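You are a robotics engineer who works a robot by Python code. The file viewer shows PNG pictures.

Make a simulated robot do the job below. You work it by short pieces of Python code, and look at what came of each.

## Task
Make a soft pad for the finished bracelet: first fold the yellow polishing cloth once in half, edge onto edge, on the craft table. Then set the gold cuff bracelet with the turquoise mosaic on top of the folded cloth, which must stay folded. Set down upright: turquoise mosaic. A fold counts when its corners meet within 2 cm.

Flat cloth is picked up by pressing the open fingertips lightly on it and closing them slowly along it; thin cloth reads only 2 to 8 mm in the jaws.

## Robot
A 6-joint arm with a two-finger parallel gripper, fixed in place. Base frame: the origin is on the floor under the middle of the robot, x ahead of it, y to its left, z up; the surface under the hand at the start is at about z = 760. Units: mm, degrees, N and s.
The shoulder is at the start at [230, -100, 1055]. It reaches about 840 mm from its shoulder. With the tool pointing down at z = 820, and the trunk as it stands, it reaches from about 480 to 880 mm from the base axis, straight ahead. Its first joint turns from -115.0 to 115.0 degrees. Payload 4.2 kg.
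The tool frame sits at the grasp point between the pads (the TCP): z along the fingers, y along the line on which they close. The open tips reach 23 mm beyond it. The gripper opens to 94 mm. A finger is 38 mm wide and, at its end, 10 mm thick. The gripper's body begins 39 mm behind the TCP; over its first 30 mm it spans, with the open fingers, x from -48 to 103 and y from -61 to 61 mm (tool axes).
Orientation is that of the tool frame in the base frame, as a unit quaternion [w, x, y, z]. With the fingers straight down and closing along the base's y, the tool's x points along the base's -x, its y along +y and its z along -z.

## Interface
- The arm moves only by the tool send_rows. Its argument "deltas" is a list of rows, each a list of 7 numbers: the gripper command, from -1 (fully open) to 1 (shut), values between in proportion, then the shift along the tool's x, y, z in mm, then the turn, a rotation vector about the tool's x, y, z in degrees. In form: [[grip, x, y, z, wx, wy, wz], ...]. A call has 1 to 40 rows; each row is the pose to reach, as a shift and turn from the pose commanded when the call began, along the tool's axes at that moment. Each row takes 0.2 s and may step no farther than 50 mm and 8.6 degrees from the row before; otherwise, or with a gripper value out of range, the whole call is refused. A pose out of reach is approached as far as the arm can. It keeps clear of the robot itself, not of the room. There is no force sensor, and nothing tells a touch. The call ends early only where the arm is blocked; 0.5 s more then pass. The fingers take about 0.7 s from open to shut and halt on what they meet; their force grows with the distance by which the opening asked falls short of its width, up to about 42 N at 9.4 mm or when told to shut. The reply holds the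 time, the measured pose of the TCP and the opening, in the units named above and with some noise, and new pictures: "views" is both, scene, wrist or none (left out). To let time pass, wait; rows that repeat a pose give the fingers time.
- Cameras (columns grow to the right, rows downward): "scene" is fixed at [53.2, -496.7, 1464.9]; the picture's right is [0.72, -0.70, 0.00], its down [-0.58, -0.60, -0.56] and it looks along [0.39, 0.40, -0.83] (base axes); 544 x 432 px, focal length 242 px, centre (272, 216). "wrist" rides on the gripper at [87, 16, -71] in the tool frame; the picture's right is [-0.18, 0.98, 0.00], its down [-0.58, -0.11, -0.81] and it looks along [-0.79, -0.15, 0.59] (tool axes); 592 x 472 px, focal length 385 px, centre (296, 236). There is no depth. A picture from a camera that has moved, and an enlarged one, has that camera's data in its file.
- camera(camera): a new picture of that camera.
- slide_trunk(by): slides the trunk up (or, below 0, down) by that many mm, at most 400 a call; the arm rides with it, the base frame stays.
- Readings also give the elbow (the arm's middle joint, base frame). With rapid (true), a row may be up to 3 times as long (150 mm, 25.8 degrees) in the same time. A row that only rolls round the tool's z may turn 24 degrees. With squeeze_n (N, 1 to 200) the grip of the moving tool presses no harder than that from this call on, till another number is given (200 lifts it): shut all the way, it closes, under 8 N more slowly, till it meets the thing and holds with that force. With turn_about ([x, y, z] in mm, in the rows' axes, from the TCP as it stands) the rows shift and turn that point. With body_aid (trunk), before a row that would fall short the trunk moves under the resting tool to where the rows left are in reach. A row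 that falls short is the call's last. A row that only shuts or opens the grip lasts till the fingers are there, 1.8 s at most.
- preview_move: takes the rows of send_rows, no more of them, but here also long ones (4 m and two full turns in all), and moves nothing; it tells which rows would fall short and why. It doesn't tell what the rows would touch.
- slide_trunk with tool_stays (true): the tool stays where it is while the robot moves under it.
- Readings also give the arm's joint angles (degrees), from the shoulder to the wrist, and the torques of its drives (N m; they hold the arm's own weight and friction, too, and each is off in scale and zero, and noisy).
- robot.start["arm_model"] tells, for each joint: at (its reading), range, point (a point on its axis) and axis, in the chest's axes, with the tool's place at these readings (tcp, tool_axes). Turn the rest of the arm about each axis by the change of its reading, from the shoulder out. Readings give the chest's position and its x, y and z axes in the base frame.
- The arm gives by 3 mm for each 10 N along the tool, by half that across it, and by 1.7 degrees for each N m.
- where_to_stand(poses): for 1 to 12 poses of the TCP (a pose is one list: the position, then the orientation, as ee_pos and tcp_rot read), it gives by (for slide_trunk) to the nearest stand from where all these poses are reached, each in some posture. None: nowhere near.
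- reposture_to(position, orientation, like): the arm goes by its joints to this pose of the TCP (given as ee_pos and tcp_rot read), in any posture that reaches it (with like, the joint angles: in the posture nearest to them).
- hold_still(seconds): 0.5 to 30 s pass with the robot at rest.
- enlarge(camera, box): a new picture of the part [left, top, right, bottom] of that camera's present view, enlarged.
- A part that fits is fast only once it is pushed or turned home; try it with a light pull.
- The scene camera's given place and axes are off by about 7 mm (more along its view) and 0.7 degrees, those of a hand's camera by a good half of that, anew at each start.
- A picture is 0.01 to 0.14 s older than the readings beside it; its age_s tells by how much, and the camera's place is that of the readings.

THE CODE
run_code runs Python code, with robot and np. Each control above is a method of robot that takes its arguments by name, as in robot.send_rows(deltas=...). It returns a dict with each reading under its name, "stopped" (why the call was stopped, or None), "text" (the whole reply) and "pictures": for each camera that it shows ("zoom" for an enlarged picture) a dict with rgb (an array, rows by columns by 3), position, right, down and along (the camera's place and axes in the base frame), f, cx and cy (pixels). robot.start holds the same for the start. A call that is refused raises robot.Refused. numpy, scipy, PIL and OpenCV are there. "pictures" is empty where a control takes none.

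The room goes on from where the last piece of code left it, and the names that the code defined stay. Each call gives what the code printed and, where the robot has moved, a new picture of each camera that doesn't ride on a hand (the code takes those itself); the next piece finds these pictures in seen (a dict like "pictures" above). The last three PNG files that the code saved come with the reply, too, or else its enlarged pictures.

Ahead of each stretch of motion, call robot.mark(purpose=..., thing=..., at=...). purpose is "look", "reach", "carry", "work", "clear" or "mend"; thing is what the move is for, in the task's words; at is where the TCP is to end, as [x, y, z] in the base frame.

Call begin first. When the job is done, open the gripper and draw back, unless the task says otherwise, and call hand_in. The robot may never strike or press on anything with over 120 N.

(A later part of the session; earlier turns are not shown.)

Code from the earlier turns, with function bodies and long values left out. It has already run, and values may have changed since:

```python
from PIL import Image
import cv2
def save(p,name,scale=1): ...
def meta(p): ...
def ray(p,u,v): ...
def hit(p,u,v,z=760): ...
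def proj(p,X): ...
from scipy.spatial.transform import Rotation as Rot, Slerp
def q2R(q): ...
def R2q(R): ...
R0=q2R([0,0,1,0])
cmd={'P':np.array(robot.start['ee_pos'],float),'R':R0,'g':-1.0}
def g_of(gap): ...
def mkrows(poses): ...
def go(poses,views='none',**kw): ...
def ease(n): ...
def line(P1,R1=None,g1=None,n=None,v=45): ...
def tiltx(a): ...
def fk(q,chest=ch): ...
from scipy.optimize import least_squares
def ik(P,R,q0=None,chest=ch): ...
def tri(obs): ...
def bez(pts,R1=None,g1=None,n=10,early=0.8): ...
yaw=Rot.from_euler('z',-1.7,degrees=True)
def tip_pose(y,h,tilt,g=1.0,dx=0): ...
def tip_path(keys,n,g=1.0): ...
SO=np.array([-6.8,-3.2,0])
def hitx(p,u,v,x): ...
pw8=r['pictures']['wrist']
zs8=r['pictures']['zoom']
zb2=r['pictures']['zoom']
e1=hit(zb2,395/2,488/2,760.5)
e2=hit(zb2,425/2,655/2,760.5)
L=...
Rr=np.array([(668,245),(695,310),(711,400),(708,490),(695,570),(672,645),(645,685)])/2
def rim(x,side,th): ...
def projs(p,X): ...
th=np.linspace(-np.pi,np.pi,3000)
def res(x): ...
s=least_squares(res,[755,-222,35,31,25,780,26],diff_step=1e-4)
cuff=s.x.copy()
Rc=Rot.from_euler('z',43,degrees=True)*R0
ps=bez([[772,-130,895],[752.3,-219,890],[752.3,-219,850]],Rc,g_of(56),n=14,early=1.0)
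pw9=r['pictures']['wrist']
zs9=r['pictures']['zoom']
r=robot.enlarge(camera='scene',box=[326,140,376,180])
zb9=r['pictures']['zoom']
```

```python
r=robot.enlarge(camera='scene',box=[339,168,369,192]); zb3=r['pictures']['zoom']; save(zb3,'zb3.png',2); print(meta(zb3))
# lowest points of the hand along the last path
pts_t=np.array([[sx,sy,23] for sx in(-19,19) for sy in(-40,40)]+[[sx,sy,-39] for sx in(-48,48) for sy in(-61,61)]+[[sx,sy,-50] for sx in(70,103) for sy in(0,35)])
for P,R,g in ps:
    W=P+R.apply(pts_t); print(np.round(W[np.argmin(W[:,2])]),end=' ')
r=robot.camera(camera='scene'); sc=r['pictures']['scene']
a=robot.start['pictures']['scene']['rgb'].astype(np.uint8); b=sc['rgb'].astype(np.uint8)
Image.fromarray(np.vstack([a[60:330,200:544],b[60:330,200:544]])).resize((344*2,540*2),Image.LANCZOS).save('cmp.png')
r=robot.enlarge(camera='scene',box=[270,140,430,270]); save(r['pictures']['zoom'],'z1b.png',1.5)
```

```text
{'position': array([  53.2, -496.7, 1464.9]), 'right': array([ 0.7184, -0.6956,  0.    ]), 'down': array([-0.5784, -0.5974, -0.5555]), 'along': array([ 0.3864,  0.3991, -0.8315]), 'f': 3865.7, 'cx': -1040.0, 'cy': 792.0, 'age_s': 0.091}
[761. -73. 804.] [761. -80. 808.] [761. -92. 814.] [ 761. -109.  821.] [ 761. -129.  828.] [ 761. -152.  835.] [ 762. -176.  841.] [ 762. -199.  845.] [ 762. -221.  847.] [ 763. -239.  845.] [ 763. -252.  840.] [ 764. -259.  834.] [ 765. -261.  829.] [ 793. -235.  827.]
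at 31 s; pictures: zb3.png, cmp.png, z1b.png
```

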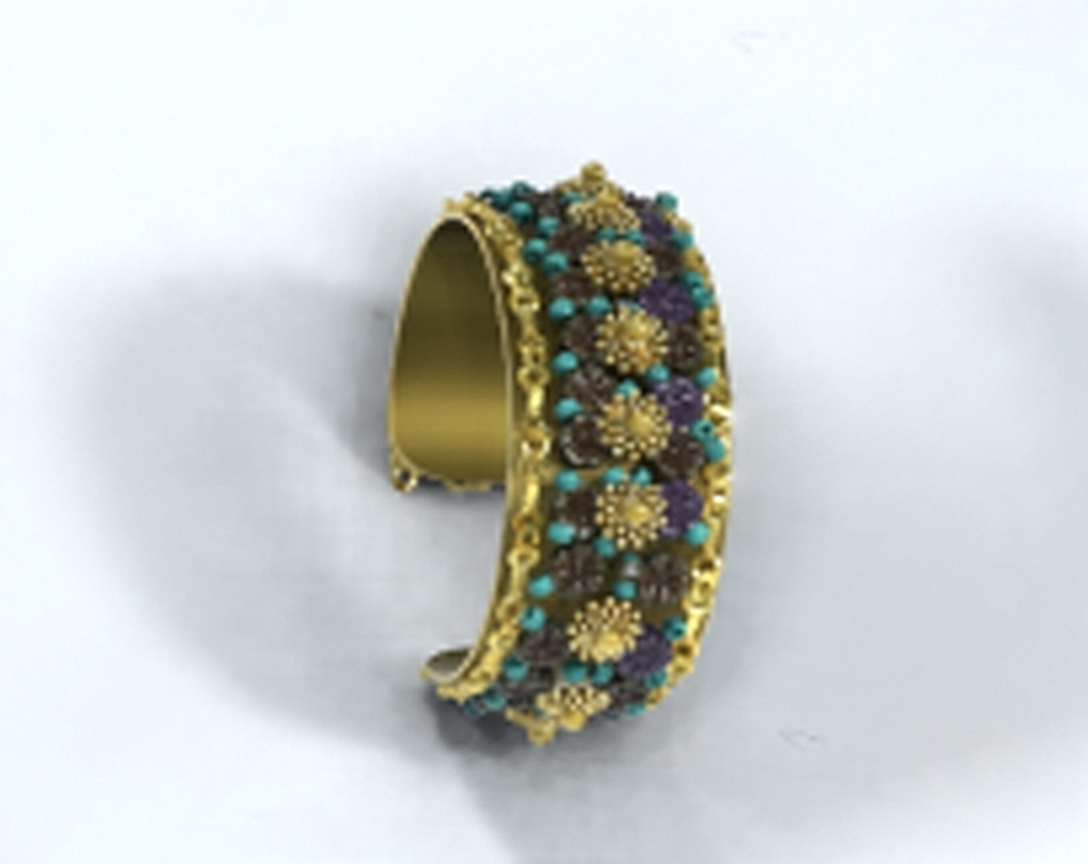

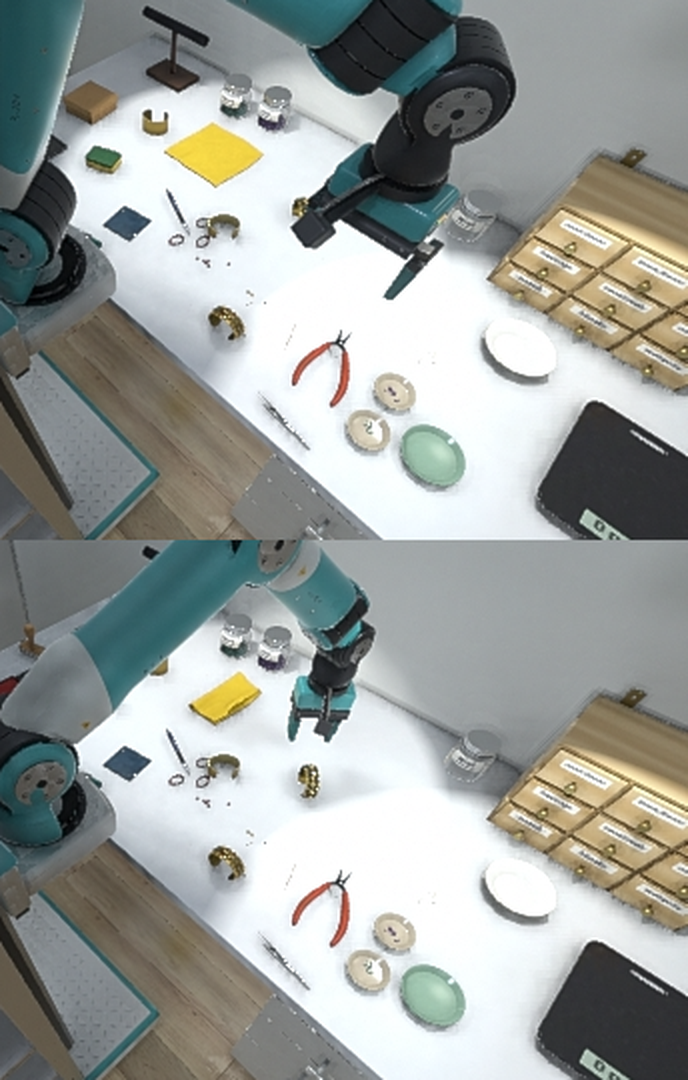

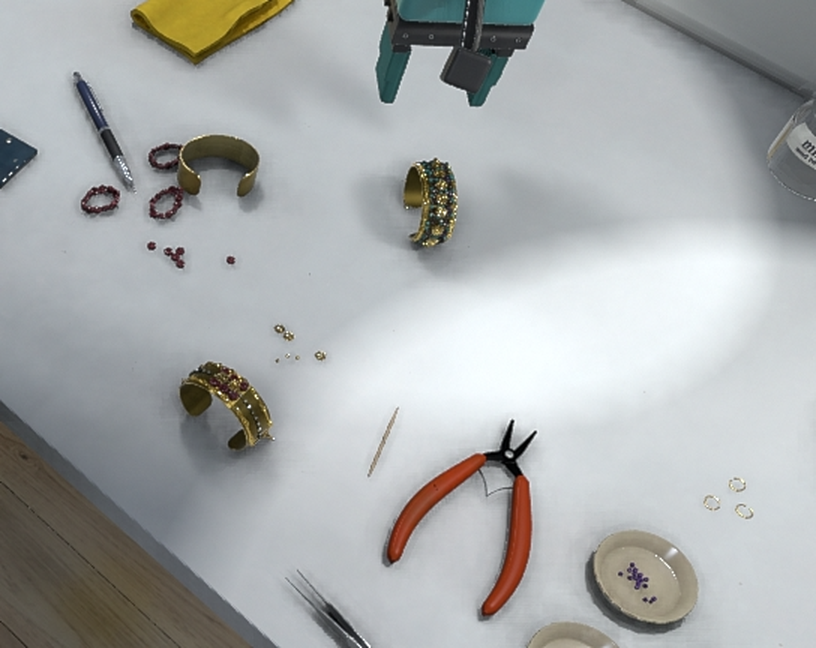

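```python
def fitcuff(p,E1,E2,L,Rr,x0):
    e1=hit(p,E1[0]/2,E1[1]/2,760.5); e2=hit(p,E2[0]/2,E2[1]/2,760.5)
    L=np.array(L)/2; Rr=np.array(Rr)/2
    def res(x):
        out=[]
        for pts_,s in ((L,1),(Rr,-1)):
            uv=projs(p,rim(x,s,th)); out+=list(np.min(np.linalg.norm(uv[None]-pts_[:,None],axis=2),axis=1))
        X=rim(x,1,th)
        for e in (e1,e2): out.append(2*np.min(np.linalg.norm(X-e,axis=1)))
        return out
    s=least_squares(res,x0,diff_step=1e-4); print(np.round(e1,1),np.round(e2,1),np.round(s.x,1),s.cost); return s.x
cuff2=fitcuff(zb3,(398,478),(428,662),[(392,460),(390,400),(398,310),(420,245),(452,212),(482,240),(505,320),(512,410),(508,500),(497,580),(472,655),(445,685),(424,674)],[(685,240),(715,315),(732,410),(729,500),(714,590),(690,670),(660,703)],[710,-260,43,31,23,780,25])
# scene offset from the present fingertips (front inner corners of the tips)
Pn=np.array([752.8,-220.9,850.6])
for sy,uv in ((27.85,(460,447)),(-27.85,(790,461))):
    X=Pn+Rc.apply([18,sy,23]); print(np.round(X-hit(zb9,uv[0]/2,uv[1]/2,X[2]),1))
for nm,b_,t_ in (('near',(446,706),(442,664)),('far',(955,347),(937,314))):
    B=hit(zs9,b_[0]/2,b_[1]/2,763.5)+SO; T=hit(zs9,t_[0]/2,t_[1]/2,768.5)+SO; print(nm,np.round(B,1),np.round(T,1),round(np.linalg.norm(B-T),1))
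print('crest',np.round(hit(zs9,165/2,487/2,771)+SO,1),np.round(hit(zs9,706/2,124/2,776)+SO,1))
```

```text
[ 708.3 -251.7  760.5] [ 686.9 -271.5  760.5] [ 706.  -269.2   42.1   31.2   23.   780.5   24.8] 23.18031149781865
[-4.1 -5.3  0. ]
[-4.3 -4.2  0. ]
near [704.3 -36.1 763.5] [708.1 -30.9 768.5] 8.1
far [862.1 -37.7 763.5] [862.  -31.8 768.5] 7.7
crest [705.1  40.5 771. ] [867.5  36.1 776. ]
at 31 s; pictures: none, as the robot has not moved
```

```python
Rc=Rot.from_euler('z',42.3,degrees=True)*R0
robot.mark(purpose='reach',thing='gold cuff bracelet with the turquoise mosaic',at=[701.7,-273,836])
r=go(bez([[706,-268.5,852],[701.7,-273,836]],Rc,None,n=5))
Pn=np.array(r['ee_pos'])
r=robot.camera(camera='wrist'); pw10=r['pictures']['wrist']; save(pw10,'w10.png',2)
r=robot.enlarge(camera='scene',box=[330,155,380,195]); zb10=r['pictures']['zoom']; save(zb10,'sb10.png',2)
```

```text
t 32.1 stopped None cmd [ 701.7 -273.   836. ] pos [701.5, -274.5, 835.8] q [0.0, -0.363, 0.932, -0.001] gap 55.7 
   tq [0.2, -19.28, -0.08, -5.39, 0.11, 0.1, 0.01] chest [230.6, -0.2, 1053.8]
at 32 s; pictures: scene, w10.png, sb10.png
```

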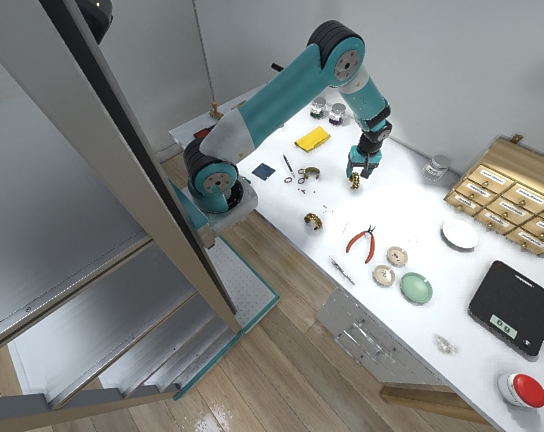

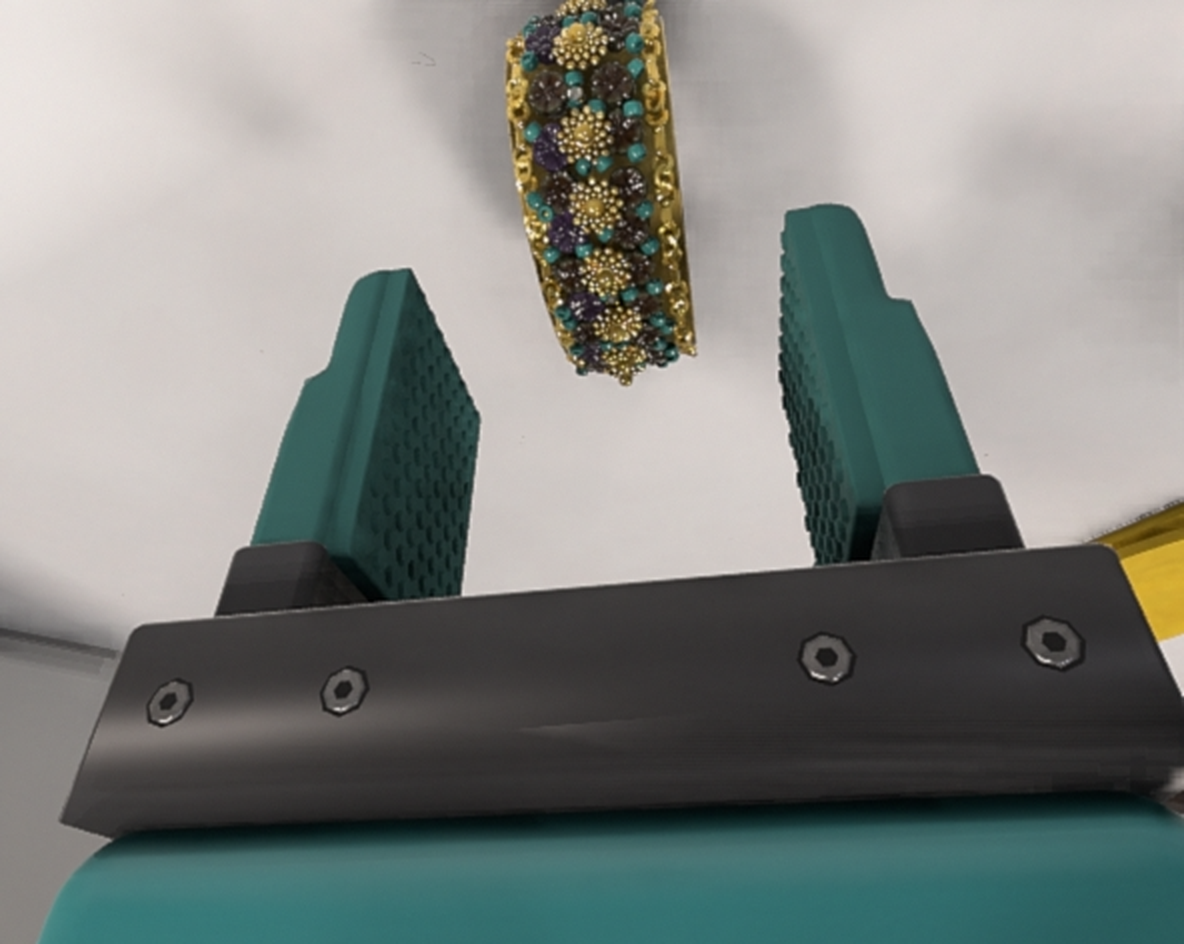

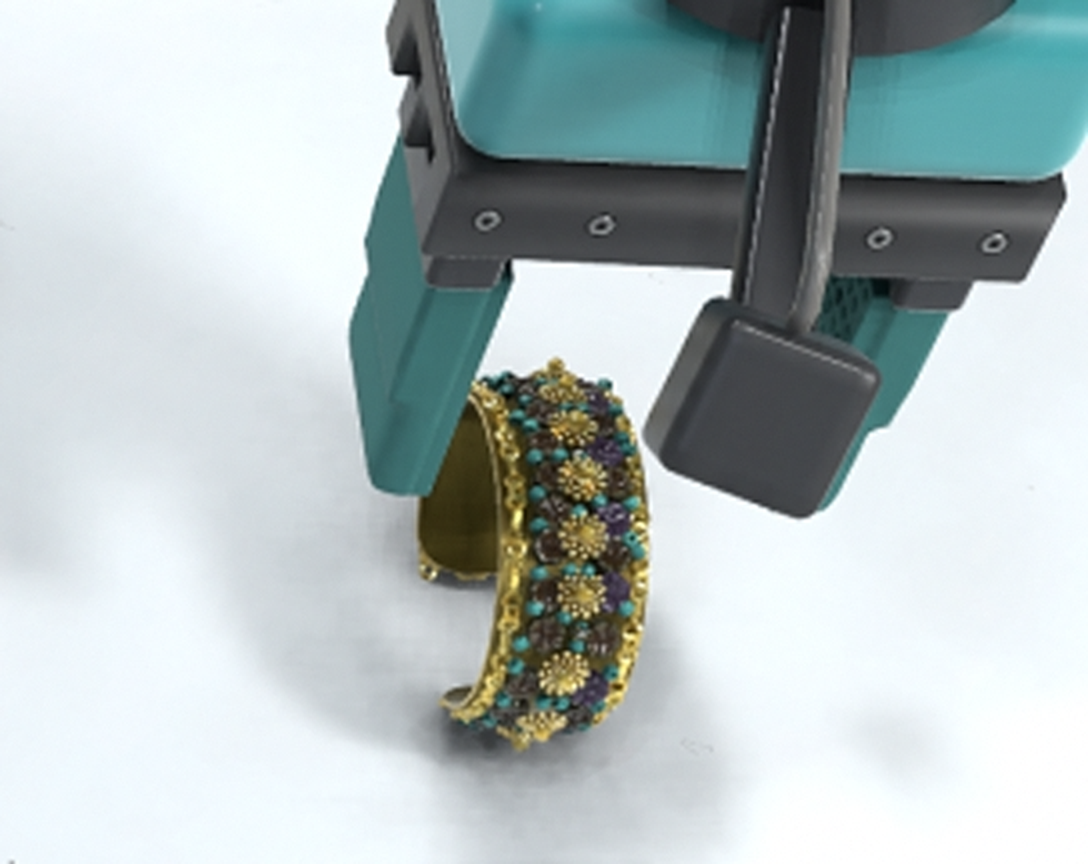

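```python
def wcorr(p,R):
    q=dict(p); q['position']=p['position']+R.apply([2.5,-4.5,0]); return q
def scorr(p,o=(-4.3,-4.3,0)):
    q=dict(p); q['position']=p['position']+np.array(o); return q
for w,s_ in [((597,206),(636,426)),((585,134),(634,514)),((606,272),(634,340)),((620,324),(620,263))]:
    X,e=tri([(wcorr(pw10,Rc),w[0]/2,w[1]/2),(scorr(zb3),s_[0]/2,s_[1]/2)]); print(X,e,np.round(Rc.inv().apply(X-Pn),1))
robot.mark(purpose='reach',thing='gold cuff bracelet with the turquoise mosaic',at=[701.7,-273,803])
r=go(line([701.7,-273,803],None,g_of(44),n=5))
r=robot.camera(camera='wrist'); pw11=r['pictures']['wrist']; save(pw11,'w11.png',1.5)
```

```text
[ 688.2 -286.6  805. ] [0.9, 0.9] [18.   0.  30.8]
[ 681.2 -292.9  800.8] [0.9, 0.9] [27.4  0.1 35. ]
[ 697.5 -279.1  806.2] [1.0, 1.0] [ 6.1 -0.7 29.6]
[ 706.2 -270.8  806. ] [1.0, 1.0] [-6.  -0.4 29.8]
t 33.7 stopped None cmd [ 701.7 -273.   803. ] pos [701.8, -273.3, 802.3] q [-0.001, -0.363, 0.932, -0.001] gap 44.2 
   tq [0.3, -19.76, -0.03, -4.91, -0.08, 0.09, 0.01] chest [230.6, -0.2, 1053.8]
at 34 s; pictures: scene, w11.png
```

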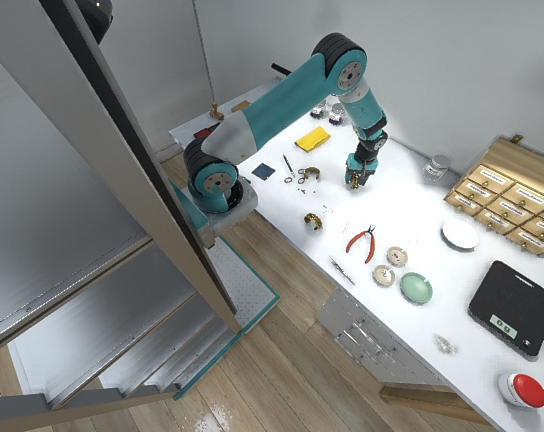

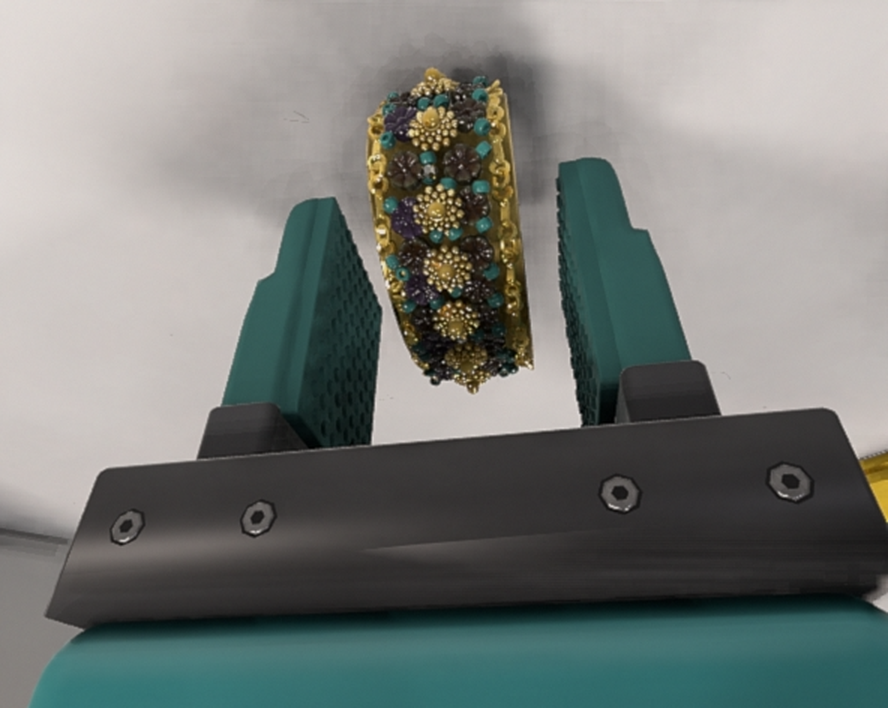

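```python
robot.mark(purpose='reach',thing='gold cuff bracelet with the turquoise mosaic',at=[701.7,-273,803])
r=go([(cmd['P'],cmd['R'],1.0)],squeeze_n=12)
Pg=np.array(r['ee_pos'])
r=robot.camera(camera='wrist'); pw12=r['pictures']['wrist']; save(pw12,'w12.png',1.5)
r=robot.enlarge(camera='scene',box=[287,120,337,160]); zs12=r['pictures']['zoom']
im=cv2.resize(zs12['rgb'].astype(np.uint8),None,fx=2,fy=2,interpolation=cv2.INTER_CUBIC)
pc=scorr(zs12,SO)
for cx in (783,):
    for sx in (-15,15):
        a=proj(pc,[cx+sx,-12,768])*2; b=proj(pc,[cx+sx,12,768])*2
        cv2.line(im,tuple(int(k) for k in a),tuple(int(k) for k in b),(255,0,0),2)
Image.fromarray(im).save('s12.png')
# wave of the upper edge, from scene and wrist pictures
for w,s_ in [((385,100),(640,512)),((410,135),(690,470)),((325,10),(560,595))]:
    print(tri([(wcorr(pw8,yaw*tiltx(50)),w[0]/2,w[1]/2),(scorr(zs8,SO),s_[0]/2,s_[1]/2)]))
```

```text
t 35.5 stopped None cmd [ 701.7 -273.   803. ] pos [702.1, -273.7, 802.4] q [-0.001, -0.363, 0.932, -0.001] gap 25.4 
   tq [0.47, -20.09, -0.03, -4.63, 0.0, -0.01, -0.03] chest [230.6, -0.2, 1053.8]
(array([749. , -43.1, 789. ]), [0.2, 0.2])
(array([744.5, -54.1, 809.1]), [0.9, 0.9])
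(array([742.3, -33.3, 766.1]), [0.9, 0.9])
at 36 s; pictures: scene, w12.png, s12.png
```

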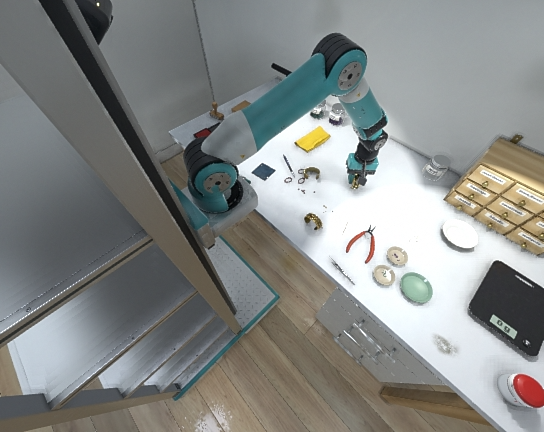

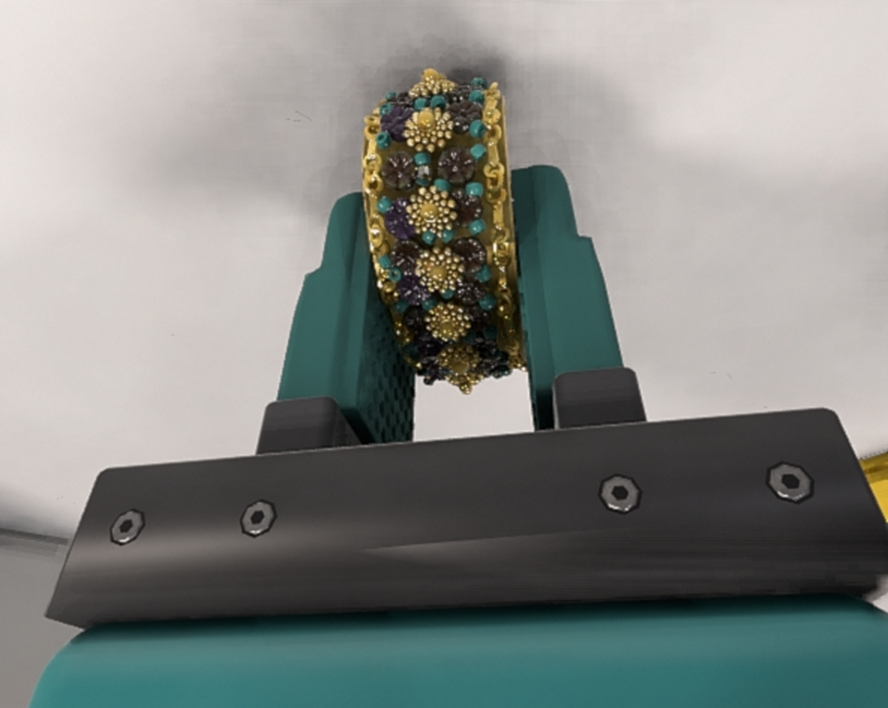

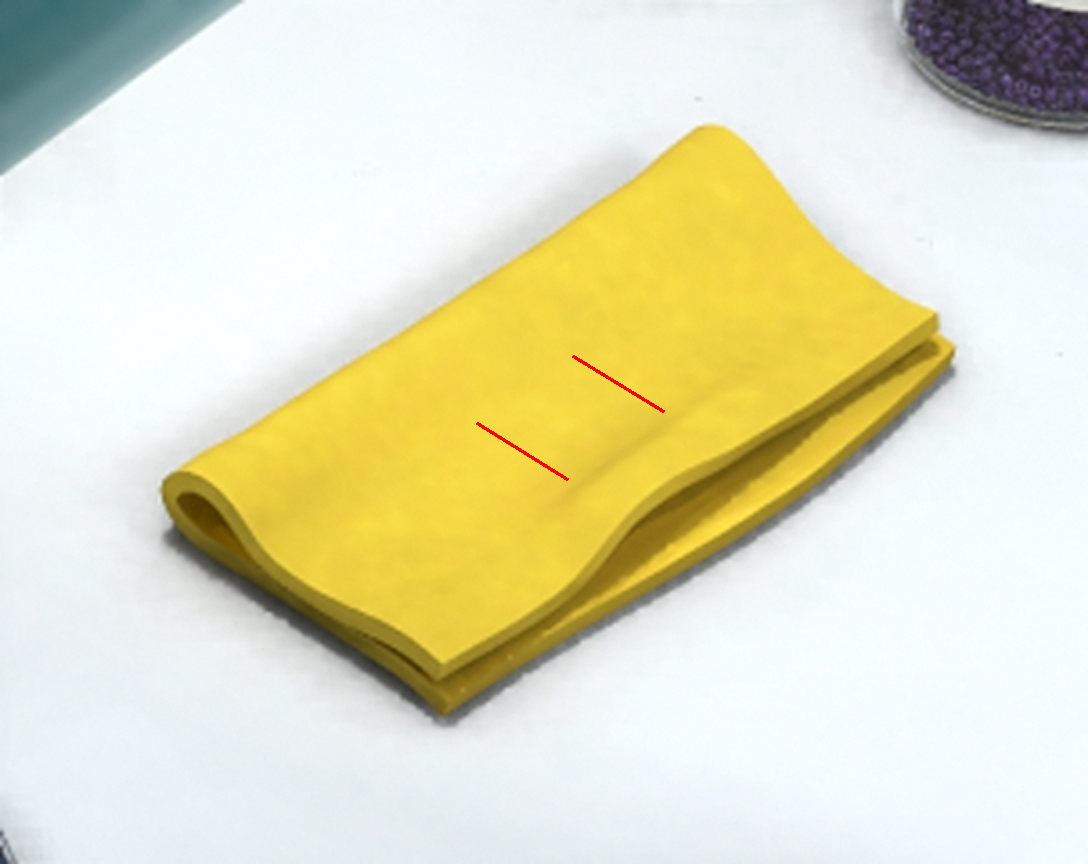

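```python
Rp=Rot.from_euler('z',-1,degrees=True)*R0
ps=bez([[701.7,-273,880],[715,-230,890],[775,-30,890],[783,1,880],[783,1,822]],Rp,1.0,n=16,early=0.85)
print(np.round([p[0] for p in ps]).tolist())
robot.mark(purpose='carry',thing='gold cuff bracelet with the turquoise mosaic',at=[783,1,822])
r=go(ps)
Pn=np.array(r['ee_pos'])
r=robot.camera(camera='wrist'); pw13=r['pictures']['wrist']; save(pw13,'w13.png',2)
r=robot.enlarge(camera='scene',box=[287,117,337,157]); zs13=r['pictures']['zoom']; save(zs13,'s13.png',2)
```

```text
[[702.0, -273.0, 806.0], [702.0, -272.0, 817.0], [703.0, -269.0, 833.0], [707.0, -257.0, 851.0], [713.0, -235.0, 866.0], [722.0, -207.0, 874.0], [731.0, -175.0, 880.0], [741.0, -141.0, 882.0], [751.0, -108.0, 882.0], [761.0, -76.0, 879.0], [769.0, -46.0, 874.0], [777.0, -22.0, 865.0], [781.0, -6.0, 851.0], [783.0, 0.0, 836.0], [783.0, 1.0, 825.0], [783.0, 1.0, 822.0]]
t 39.0 stopped None cmd [783.   1. 822.] pos [782.5, 0.7, 822.6] q [-0.002, 0.008, 1.0, -0.002] gap 25.4 
   tq [0.41, -22.43, -0.27, -6.03, -0.12, -0.05, -0.04] chest [230.6, -0.1, 1053.8]
at 39 s; pictures: scene, w13.png, s13.png
```

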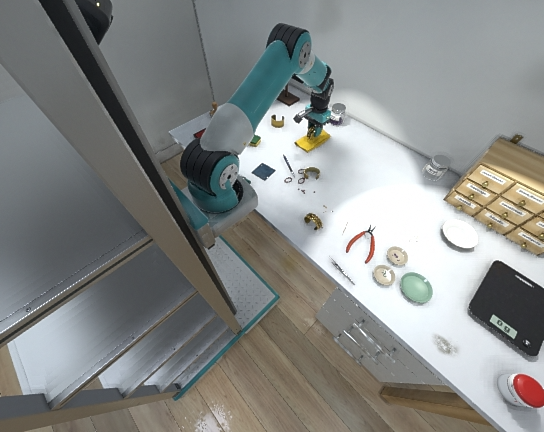

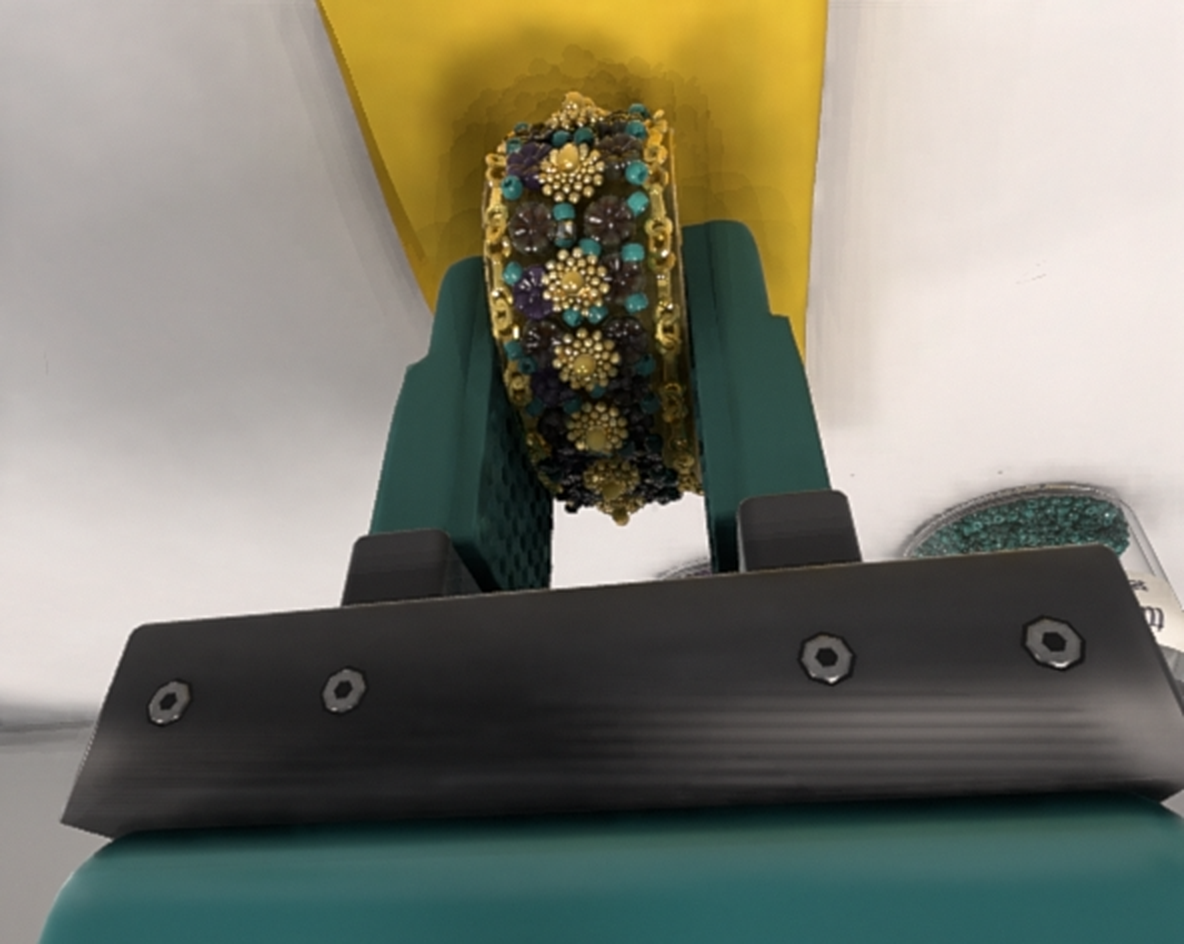

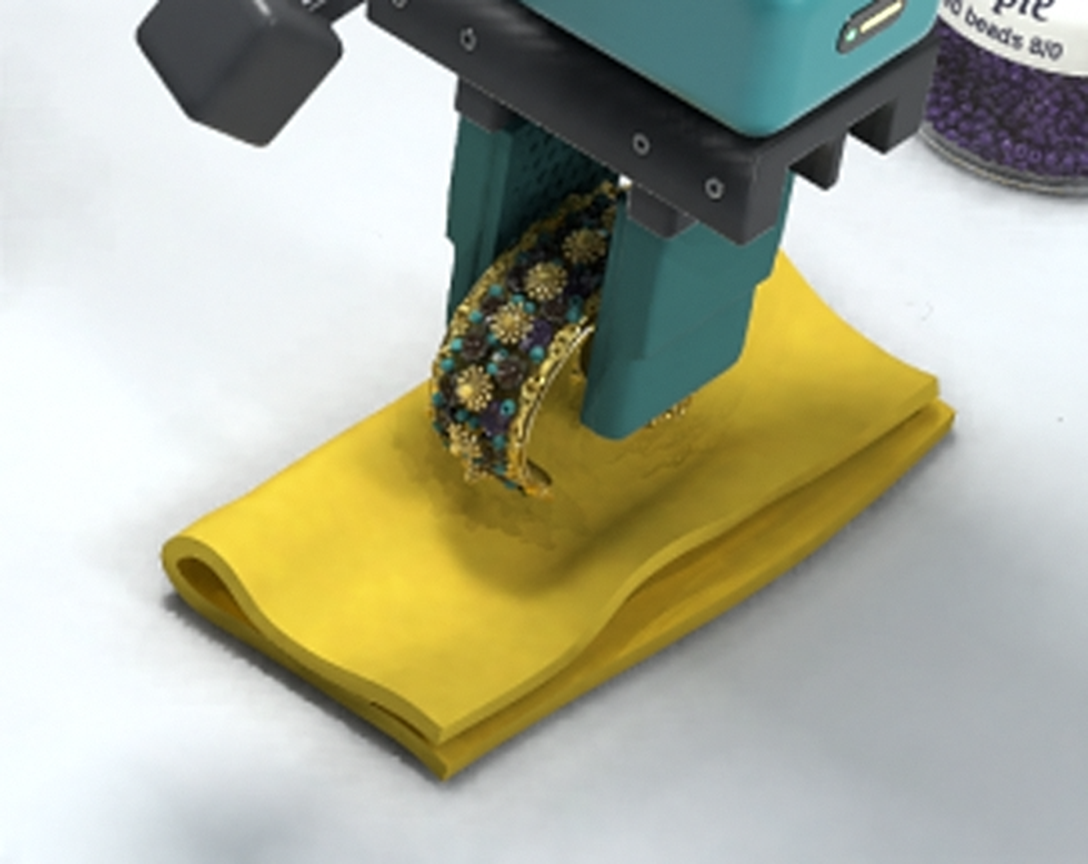

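```python
robot.mark(purpose='carry',thing='gold cuff bracelet with the turquoise mosaic',at=[783,0.5,807.5])
r=go(line([783,0.5,807.5],n=5))
r=robot.camera(camera='wrist'); pw14=r['pictures']['wrist']; save(pw14,'w14.png',2)
r=robot.enlarge(camera='scene',box=[287,117,337,157]); zs14=r['pictures']['zoom']; save(zs14,'s14.png',2)
```

```text
t 40.2 stopped None cmd [7.830e+02 5.000e-01 8.075e+02] pos [783.1, -0.7, 809.5] q [-0.001, 0.008, 1.0, -0.002] gap 25.4 
   tq [0.41, -20.67, 0.02, -5.51, -0.13, 0.06, -0.01] chest [230.5, -0.2, 1053.9]
at 40 s; pictures: scene, w14.png, s14.png
```

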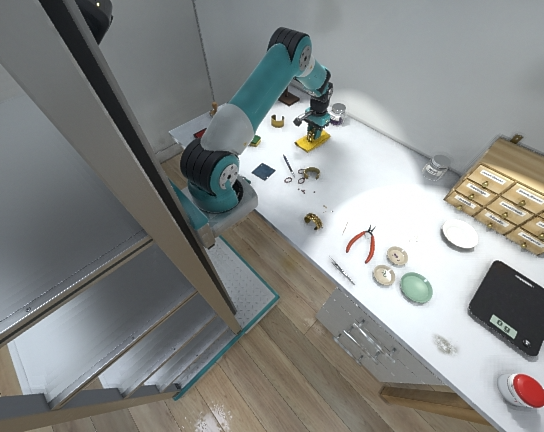

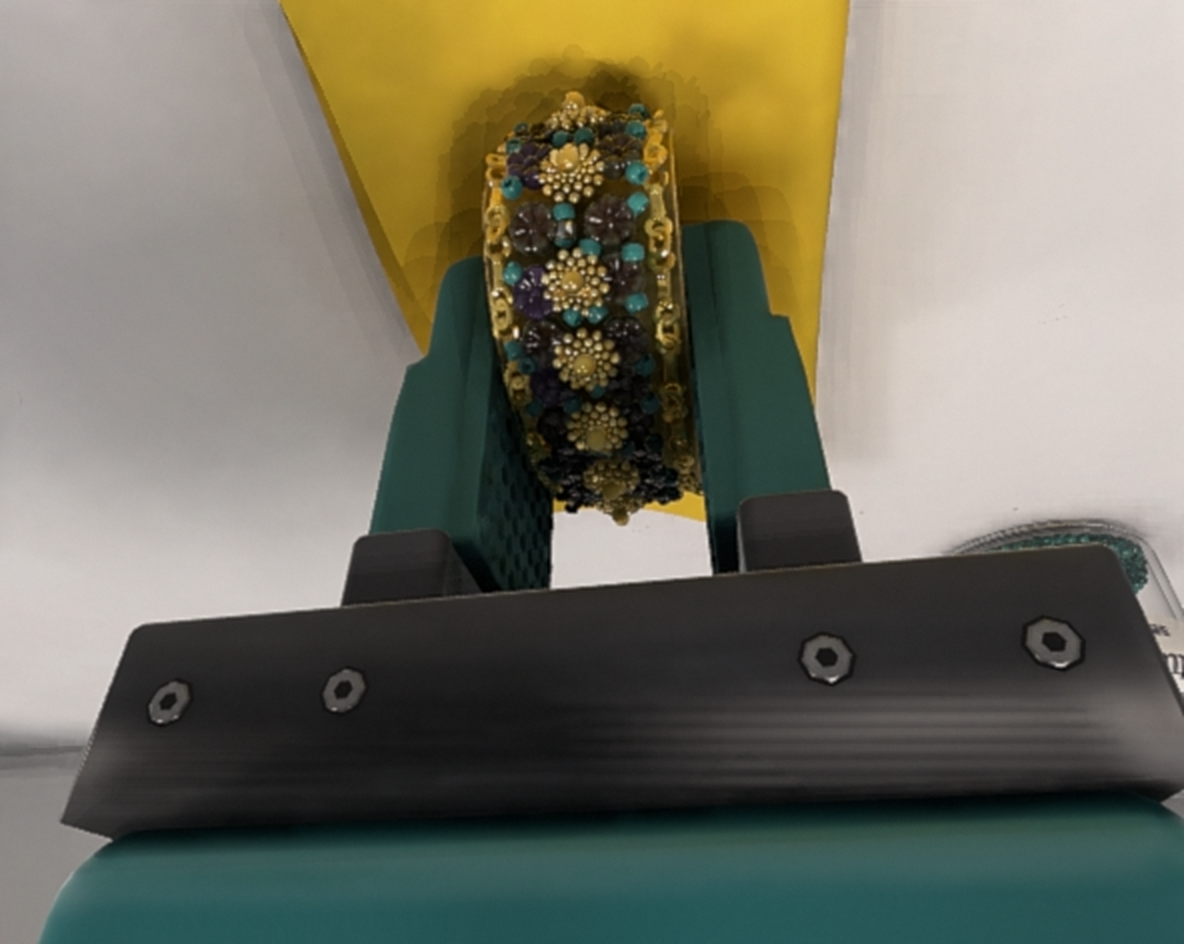

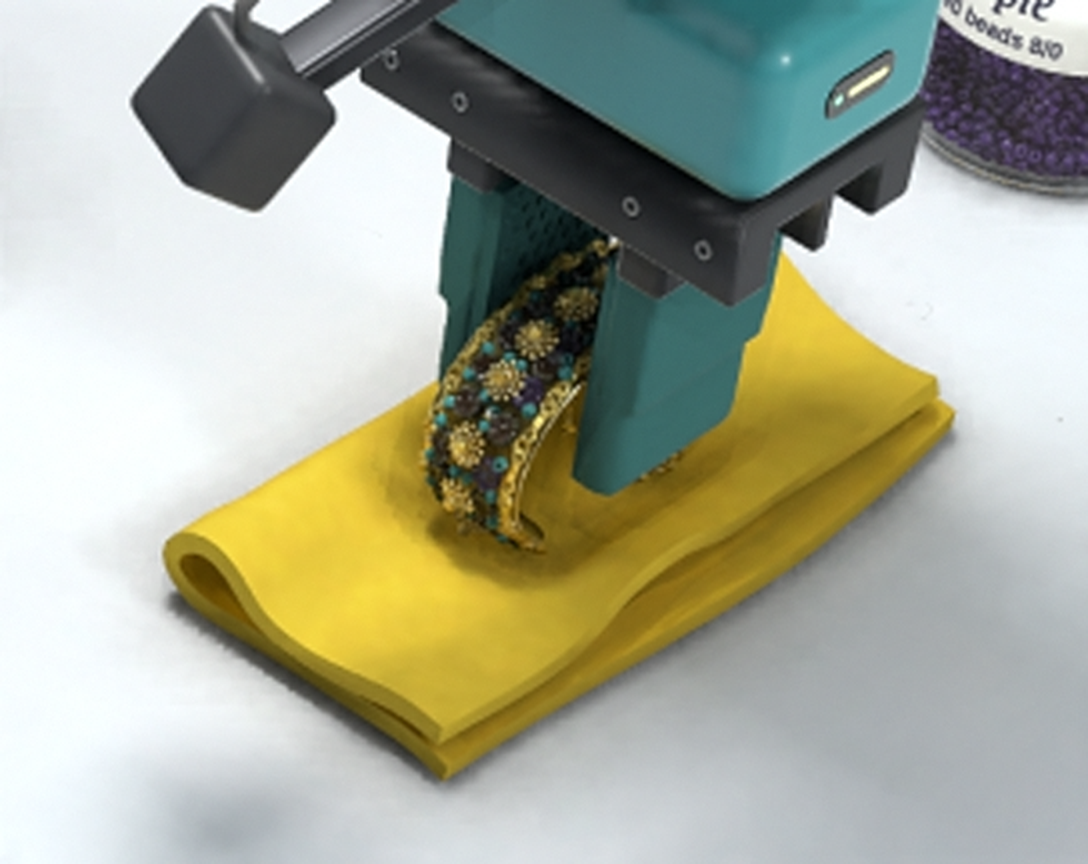

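```python
robot.mark(purpose='clear',thing='gold cuff bracelet with the turquoise mosaic',at=[783,0.5,809])
r=go([(np.array([783,0.5,808.5]),Rp,g_of(31)),(np.array([783,0.5,809.5]),Rp,g_of(39)),(np.array([783,0.5,811]),Rp,g_of(48))])
r=robot.camera(camera='wrist'); pw15=r['pictures']['wrist']; save(pw15,'w15.png',1.5)
```

```text
t 41.0 stopped None cmd [7.83e+02 5.00e-01 8.11e+02] pos [783.0, -1.1, 811.8] q [-0.001, 0.008, 1.0, -0.002] gap 48.5 
   tq [0.2, -21.75, 0.22, -5.13, -0.1, -0.03, -0.04] chest [230.5, -0.2, 1053.8]
at 41 s; pictures: scene, w15.png
```

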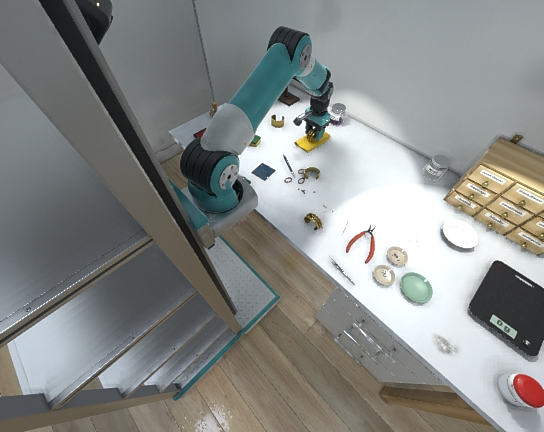

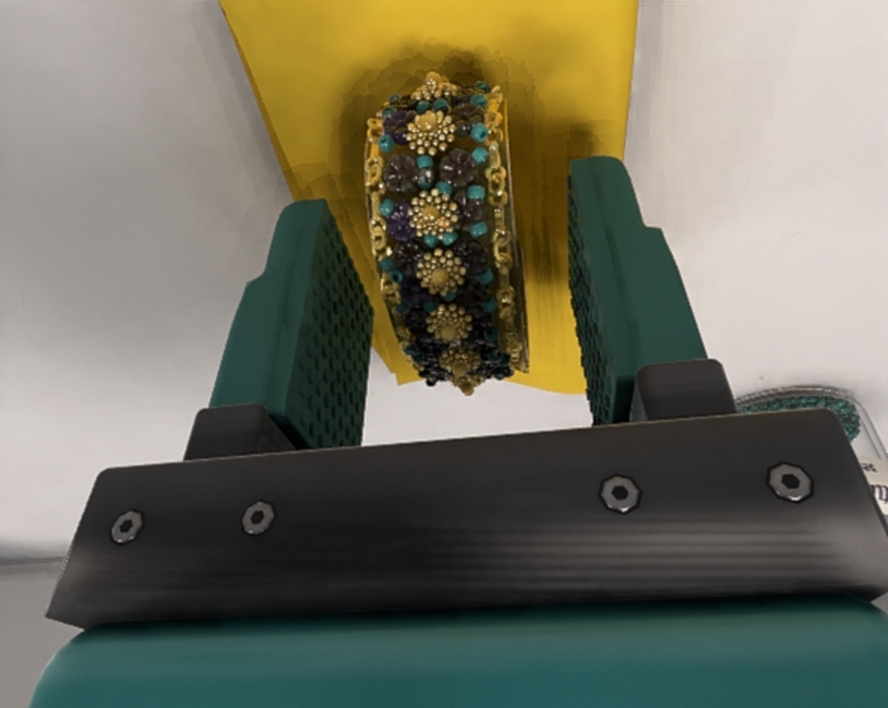

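```python
robot.mark(purpose='clear',thing='gold cuff bracelet with the turquoise mosaic',at=[725,0,930])
r=go(bez([[783,0.5,880],[770,0,915],[725,0,930]],Rp,-1.0,n=8))
r=robot.camera(camera='wrist'); pw16=r['pictures']['wrist']; save(pw16,'w16.png',2)
r=robot.enlarge(camera='scene',box=[287,117,337,157]); zs16=r['pictures']['zoom']; save(zs16,'s16.png',2)
r=robot.enlarge(camera='scene',box=[220,70,400,250]); save(r['pictures']['zoom'],'s16b.png',2)
```

```text
t 43.1 stopped None cmd [725.   0. 930.] pos [725.5, -1.9, 930.2] q [0.001, 0.009, 1.0, 0.0] gap 93.3 
   tq [0.29, -18.68, 0.0, -6.06, -0.15, 0.11, 0.03] chest [230.6, -0.2, 1053.8]
at 43 s; pictures: scene, w16.png, s16.png, s16b.png
```

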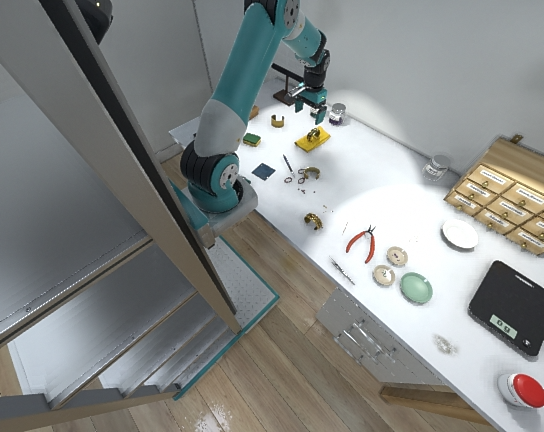

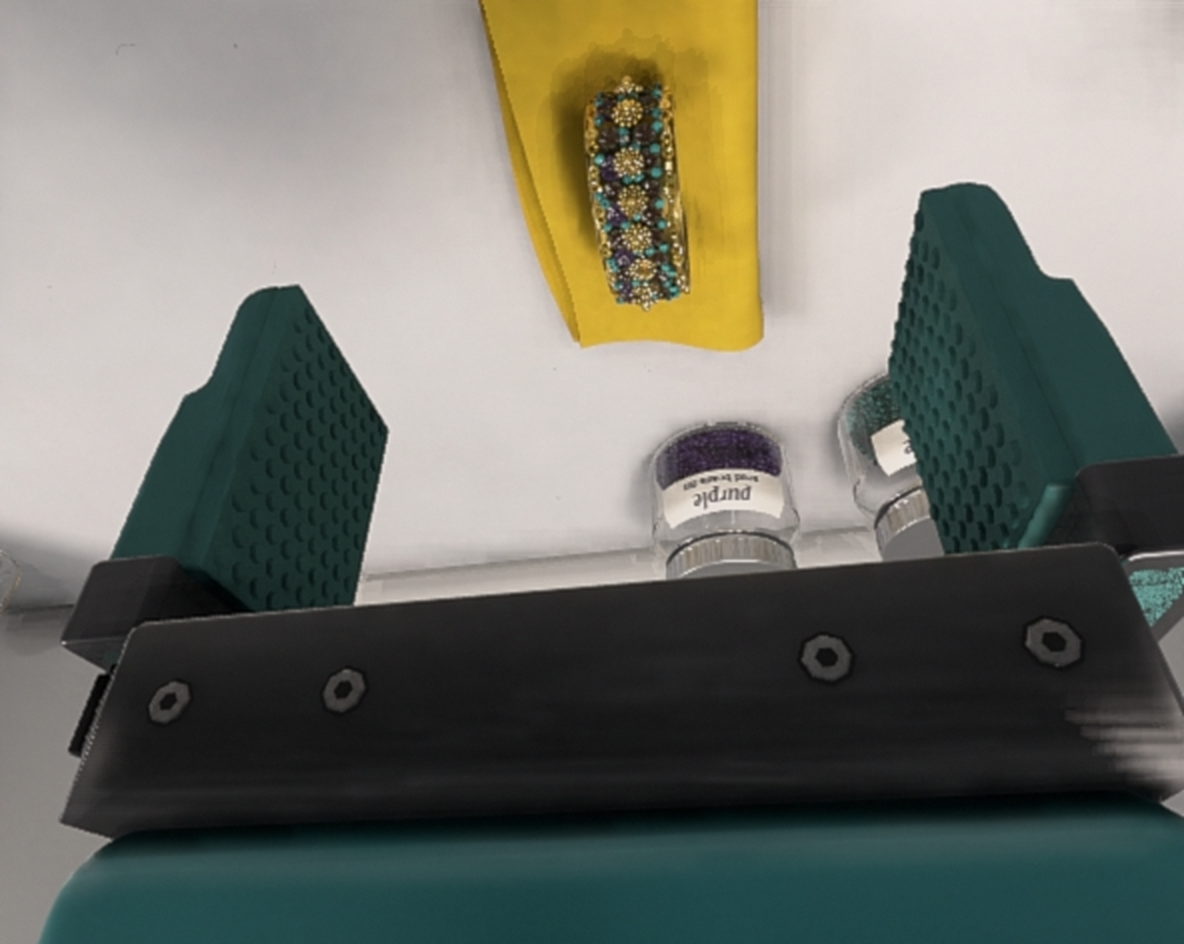

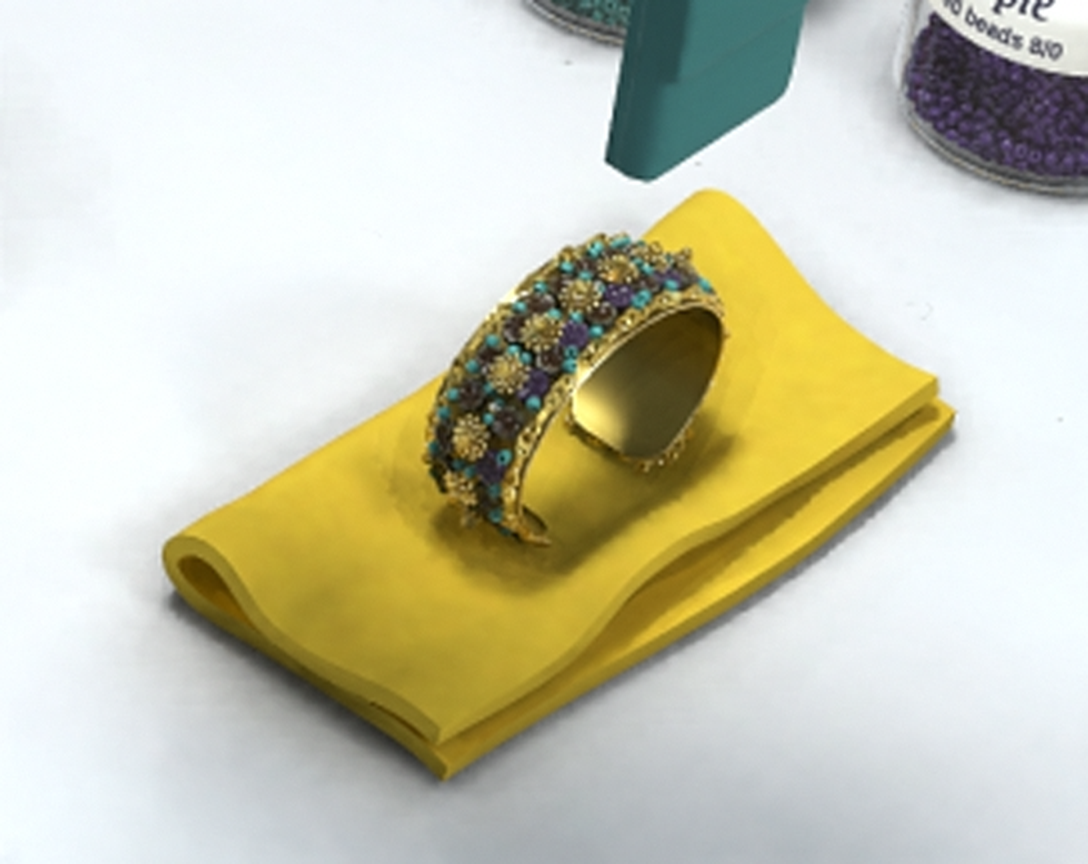

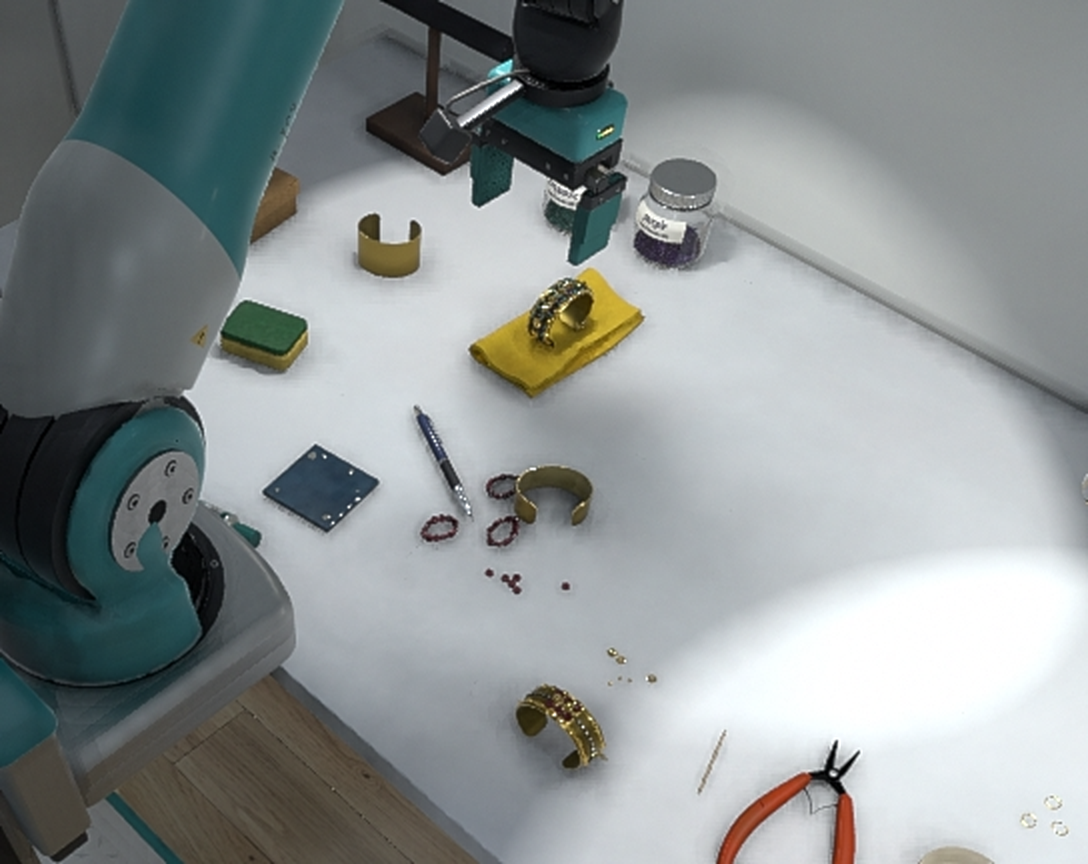

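```python
for nm,b_,t_ in (('near',(445,769),(440,727)),('far',(955,412),(937,377))):
    B=hit(zs16,b_[0]/2,b_[1]/2,763.5)+SO
    print(nm,[round(float(np.linalg.norm(B-hit(zs16,t_[0]/2,t_[1]/2,z)-SO)),1) for z in (767,769,772)])
r=robot.enlarge(camera='scene',box=[287,117,337,157]); z17=r['pictures']['zoom']; save(z17,'s17.png',1.5)
print(np.abs(z17['rgb'].astype(float)-zs16['rgb']).mean())
```

```text
near [8.8, 8.1, 9.0]
far [8.4, 8.1, 10.1]
0.8088802650689906
at 43 s; pictures: s17.png
```

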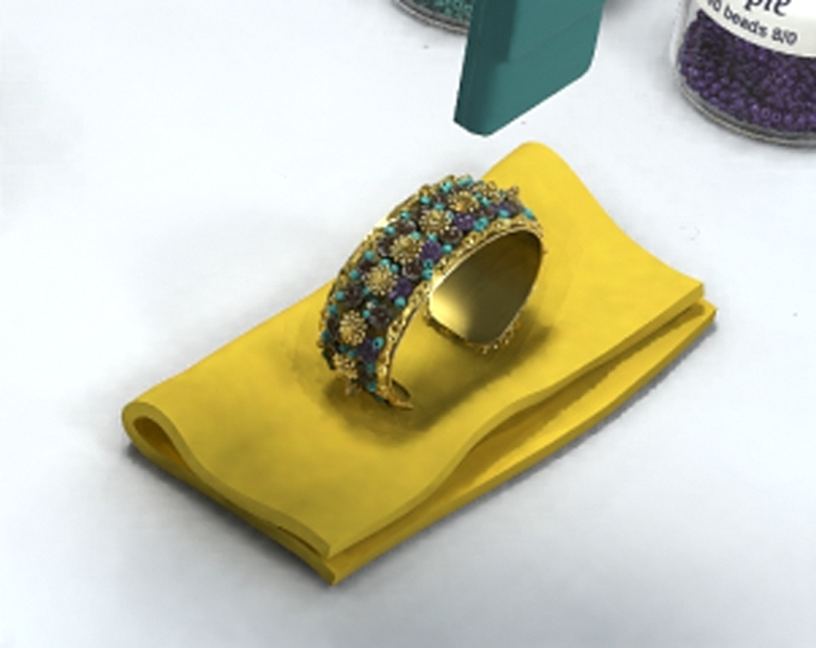

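Request:
hand_in()

```text
Handed in.
```

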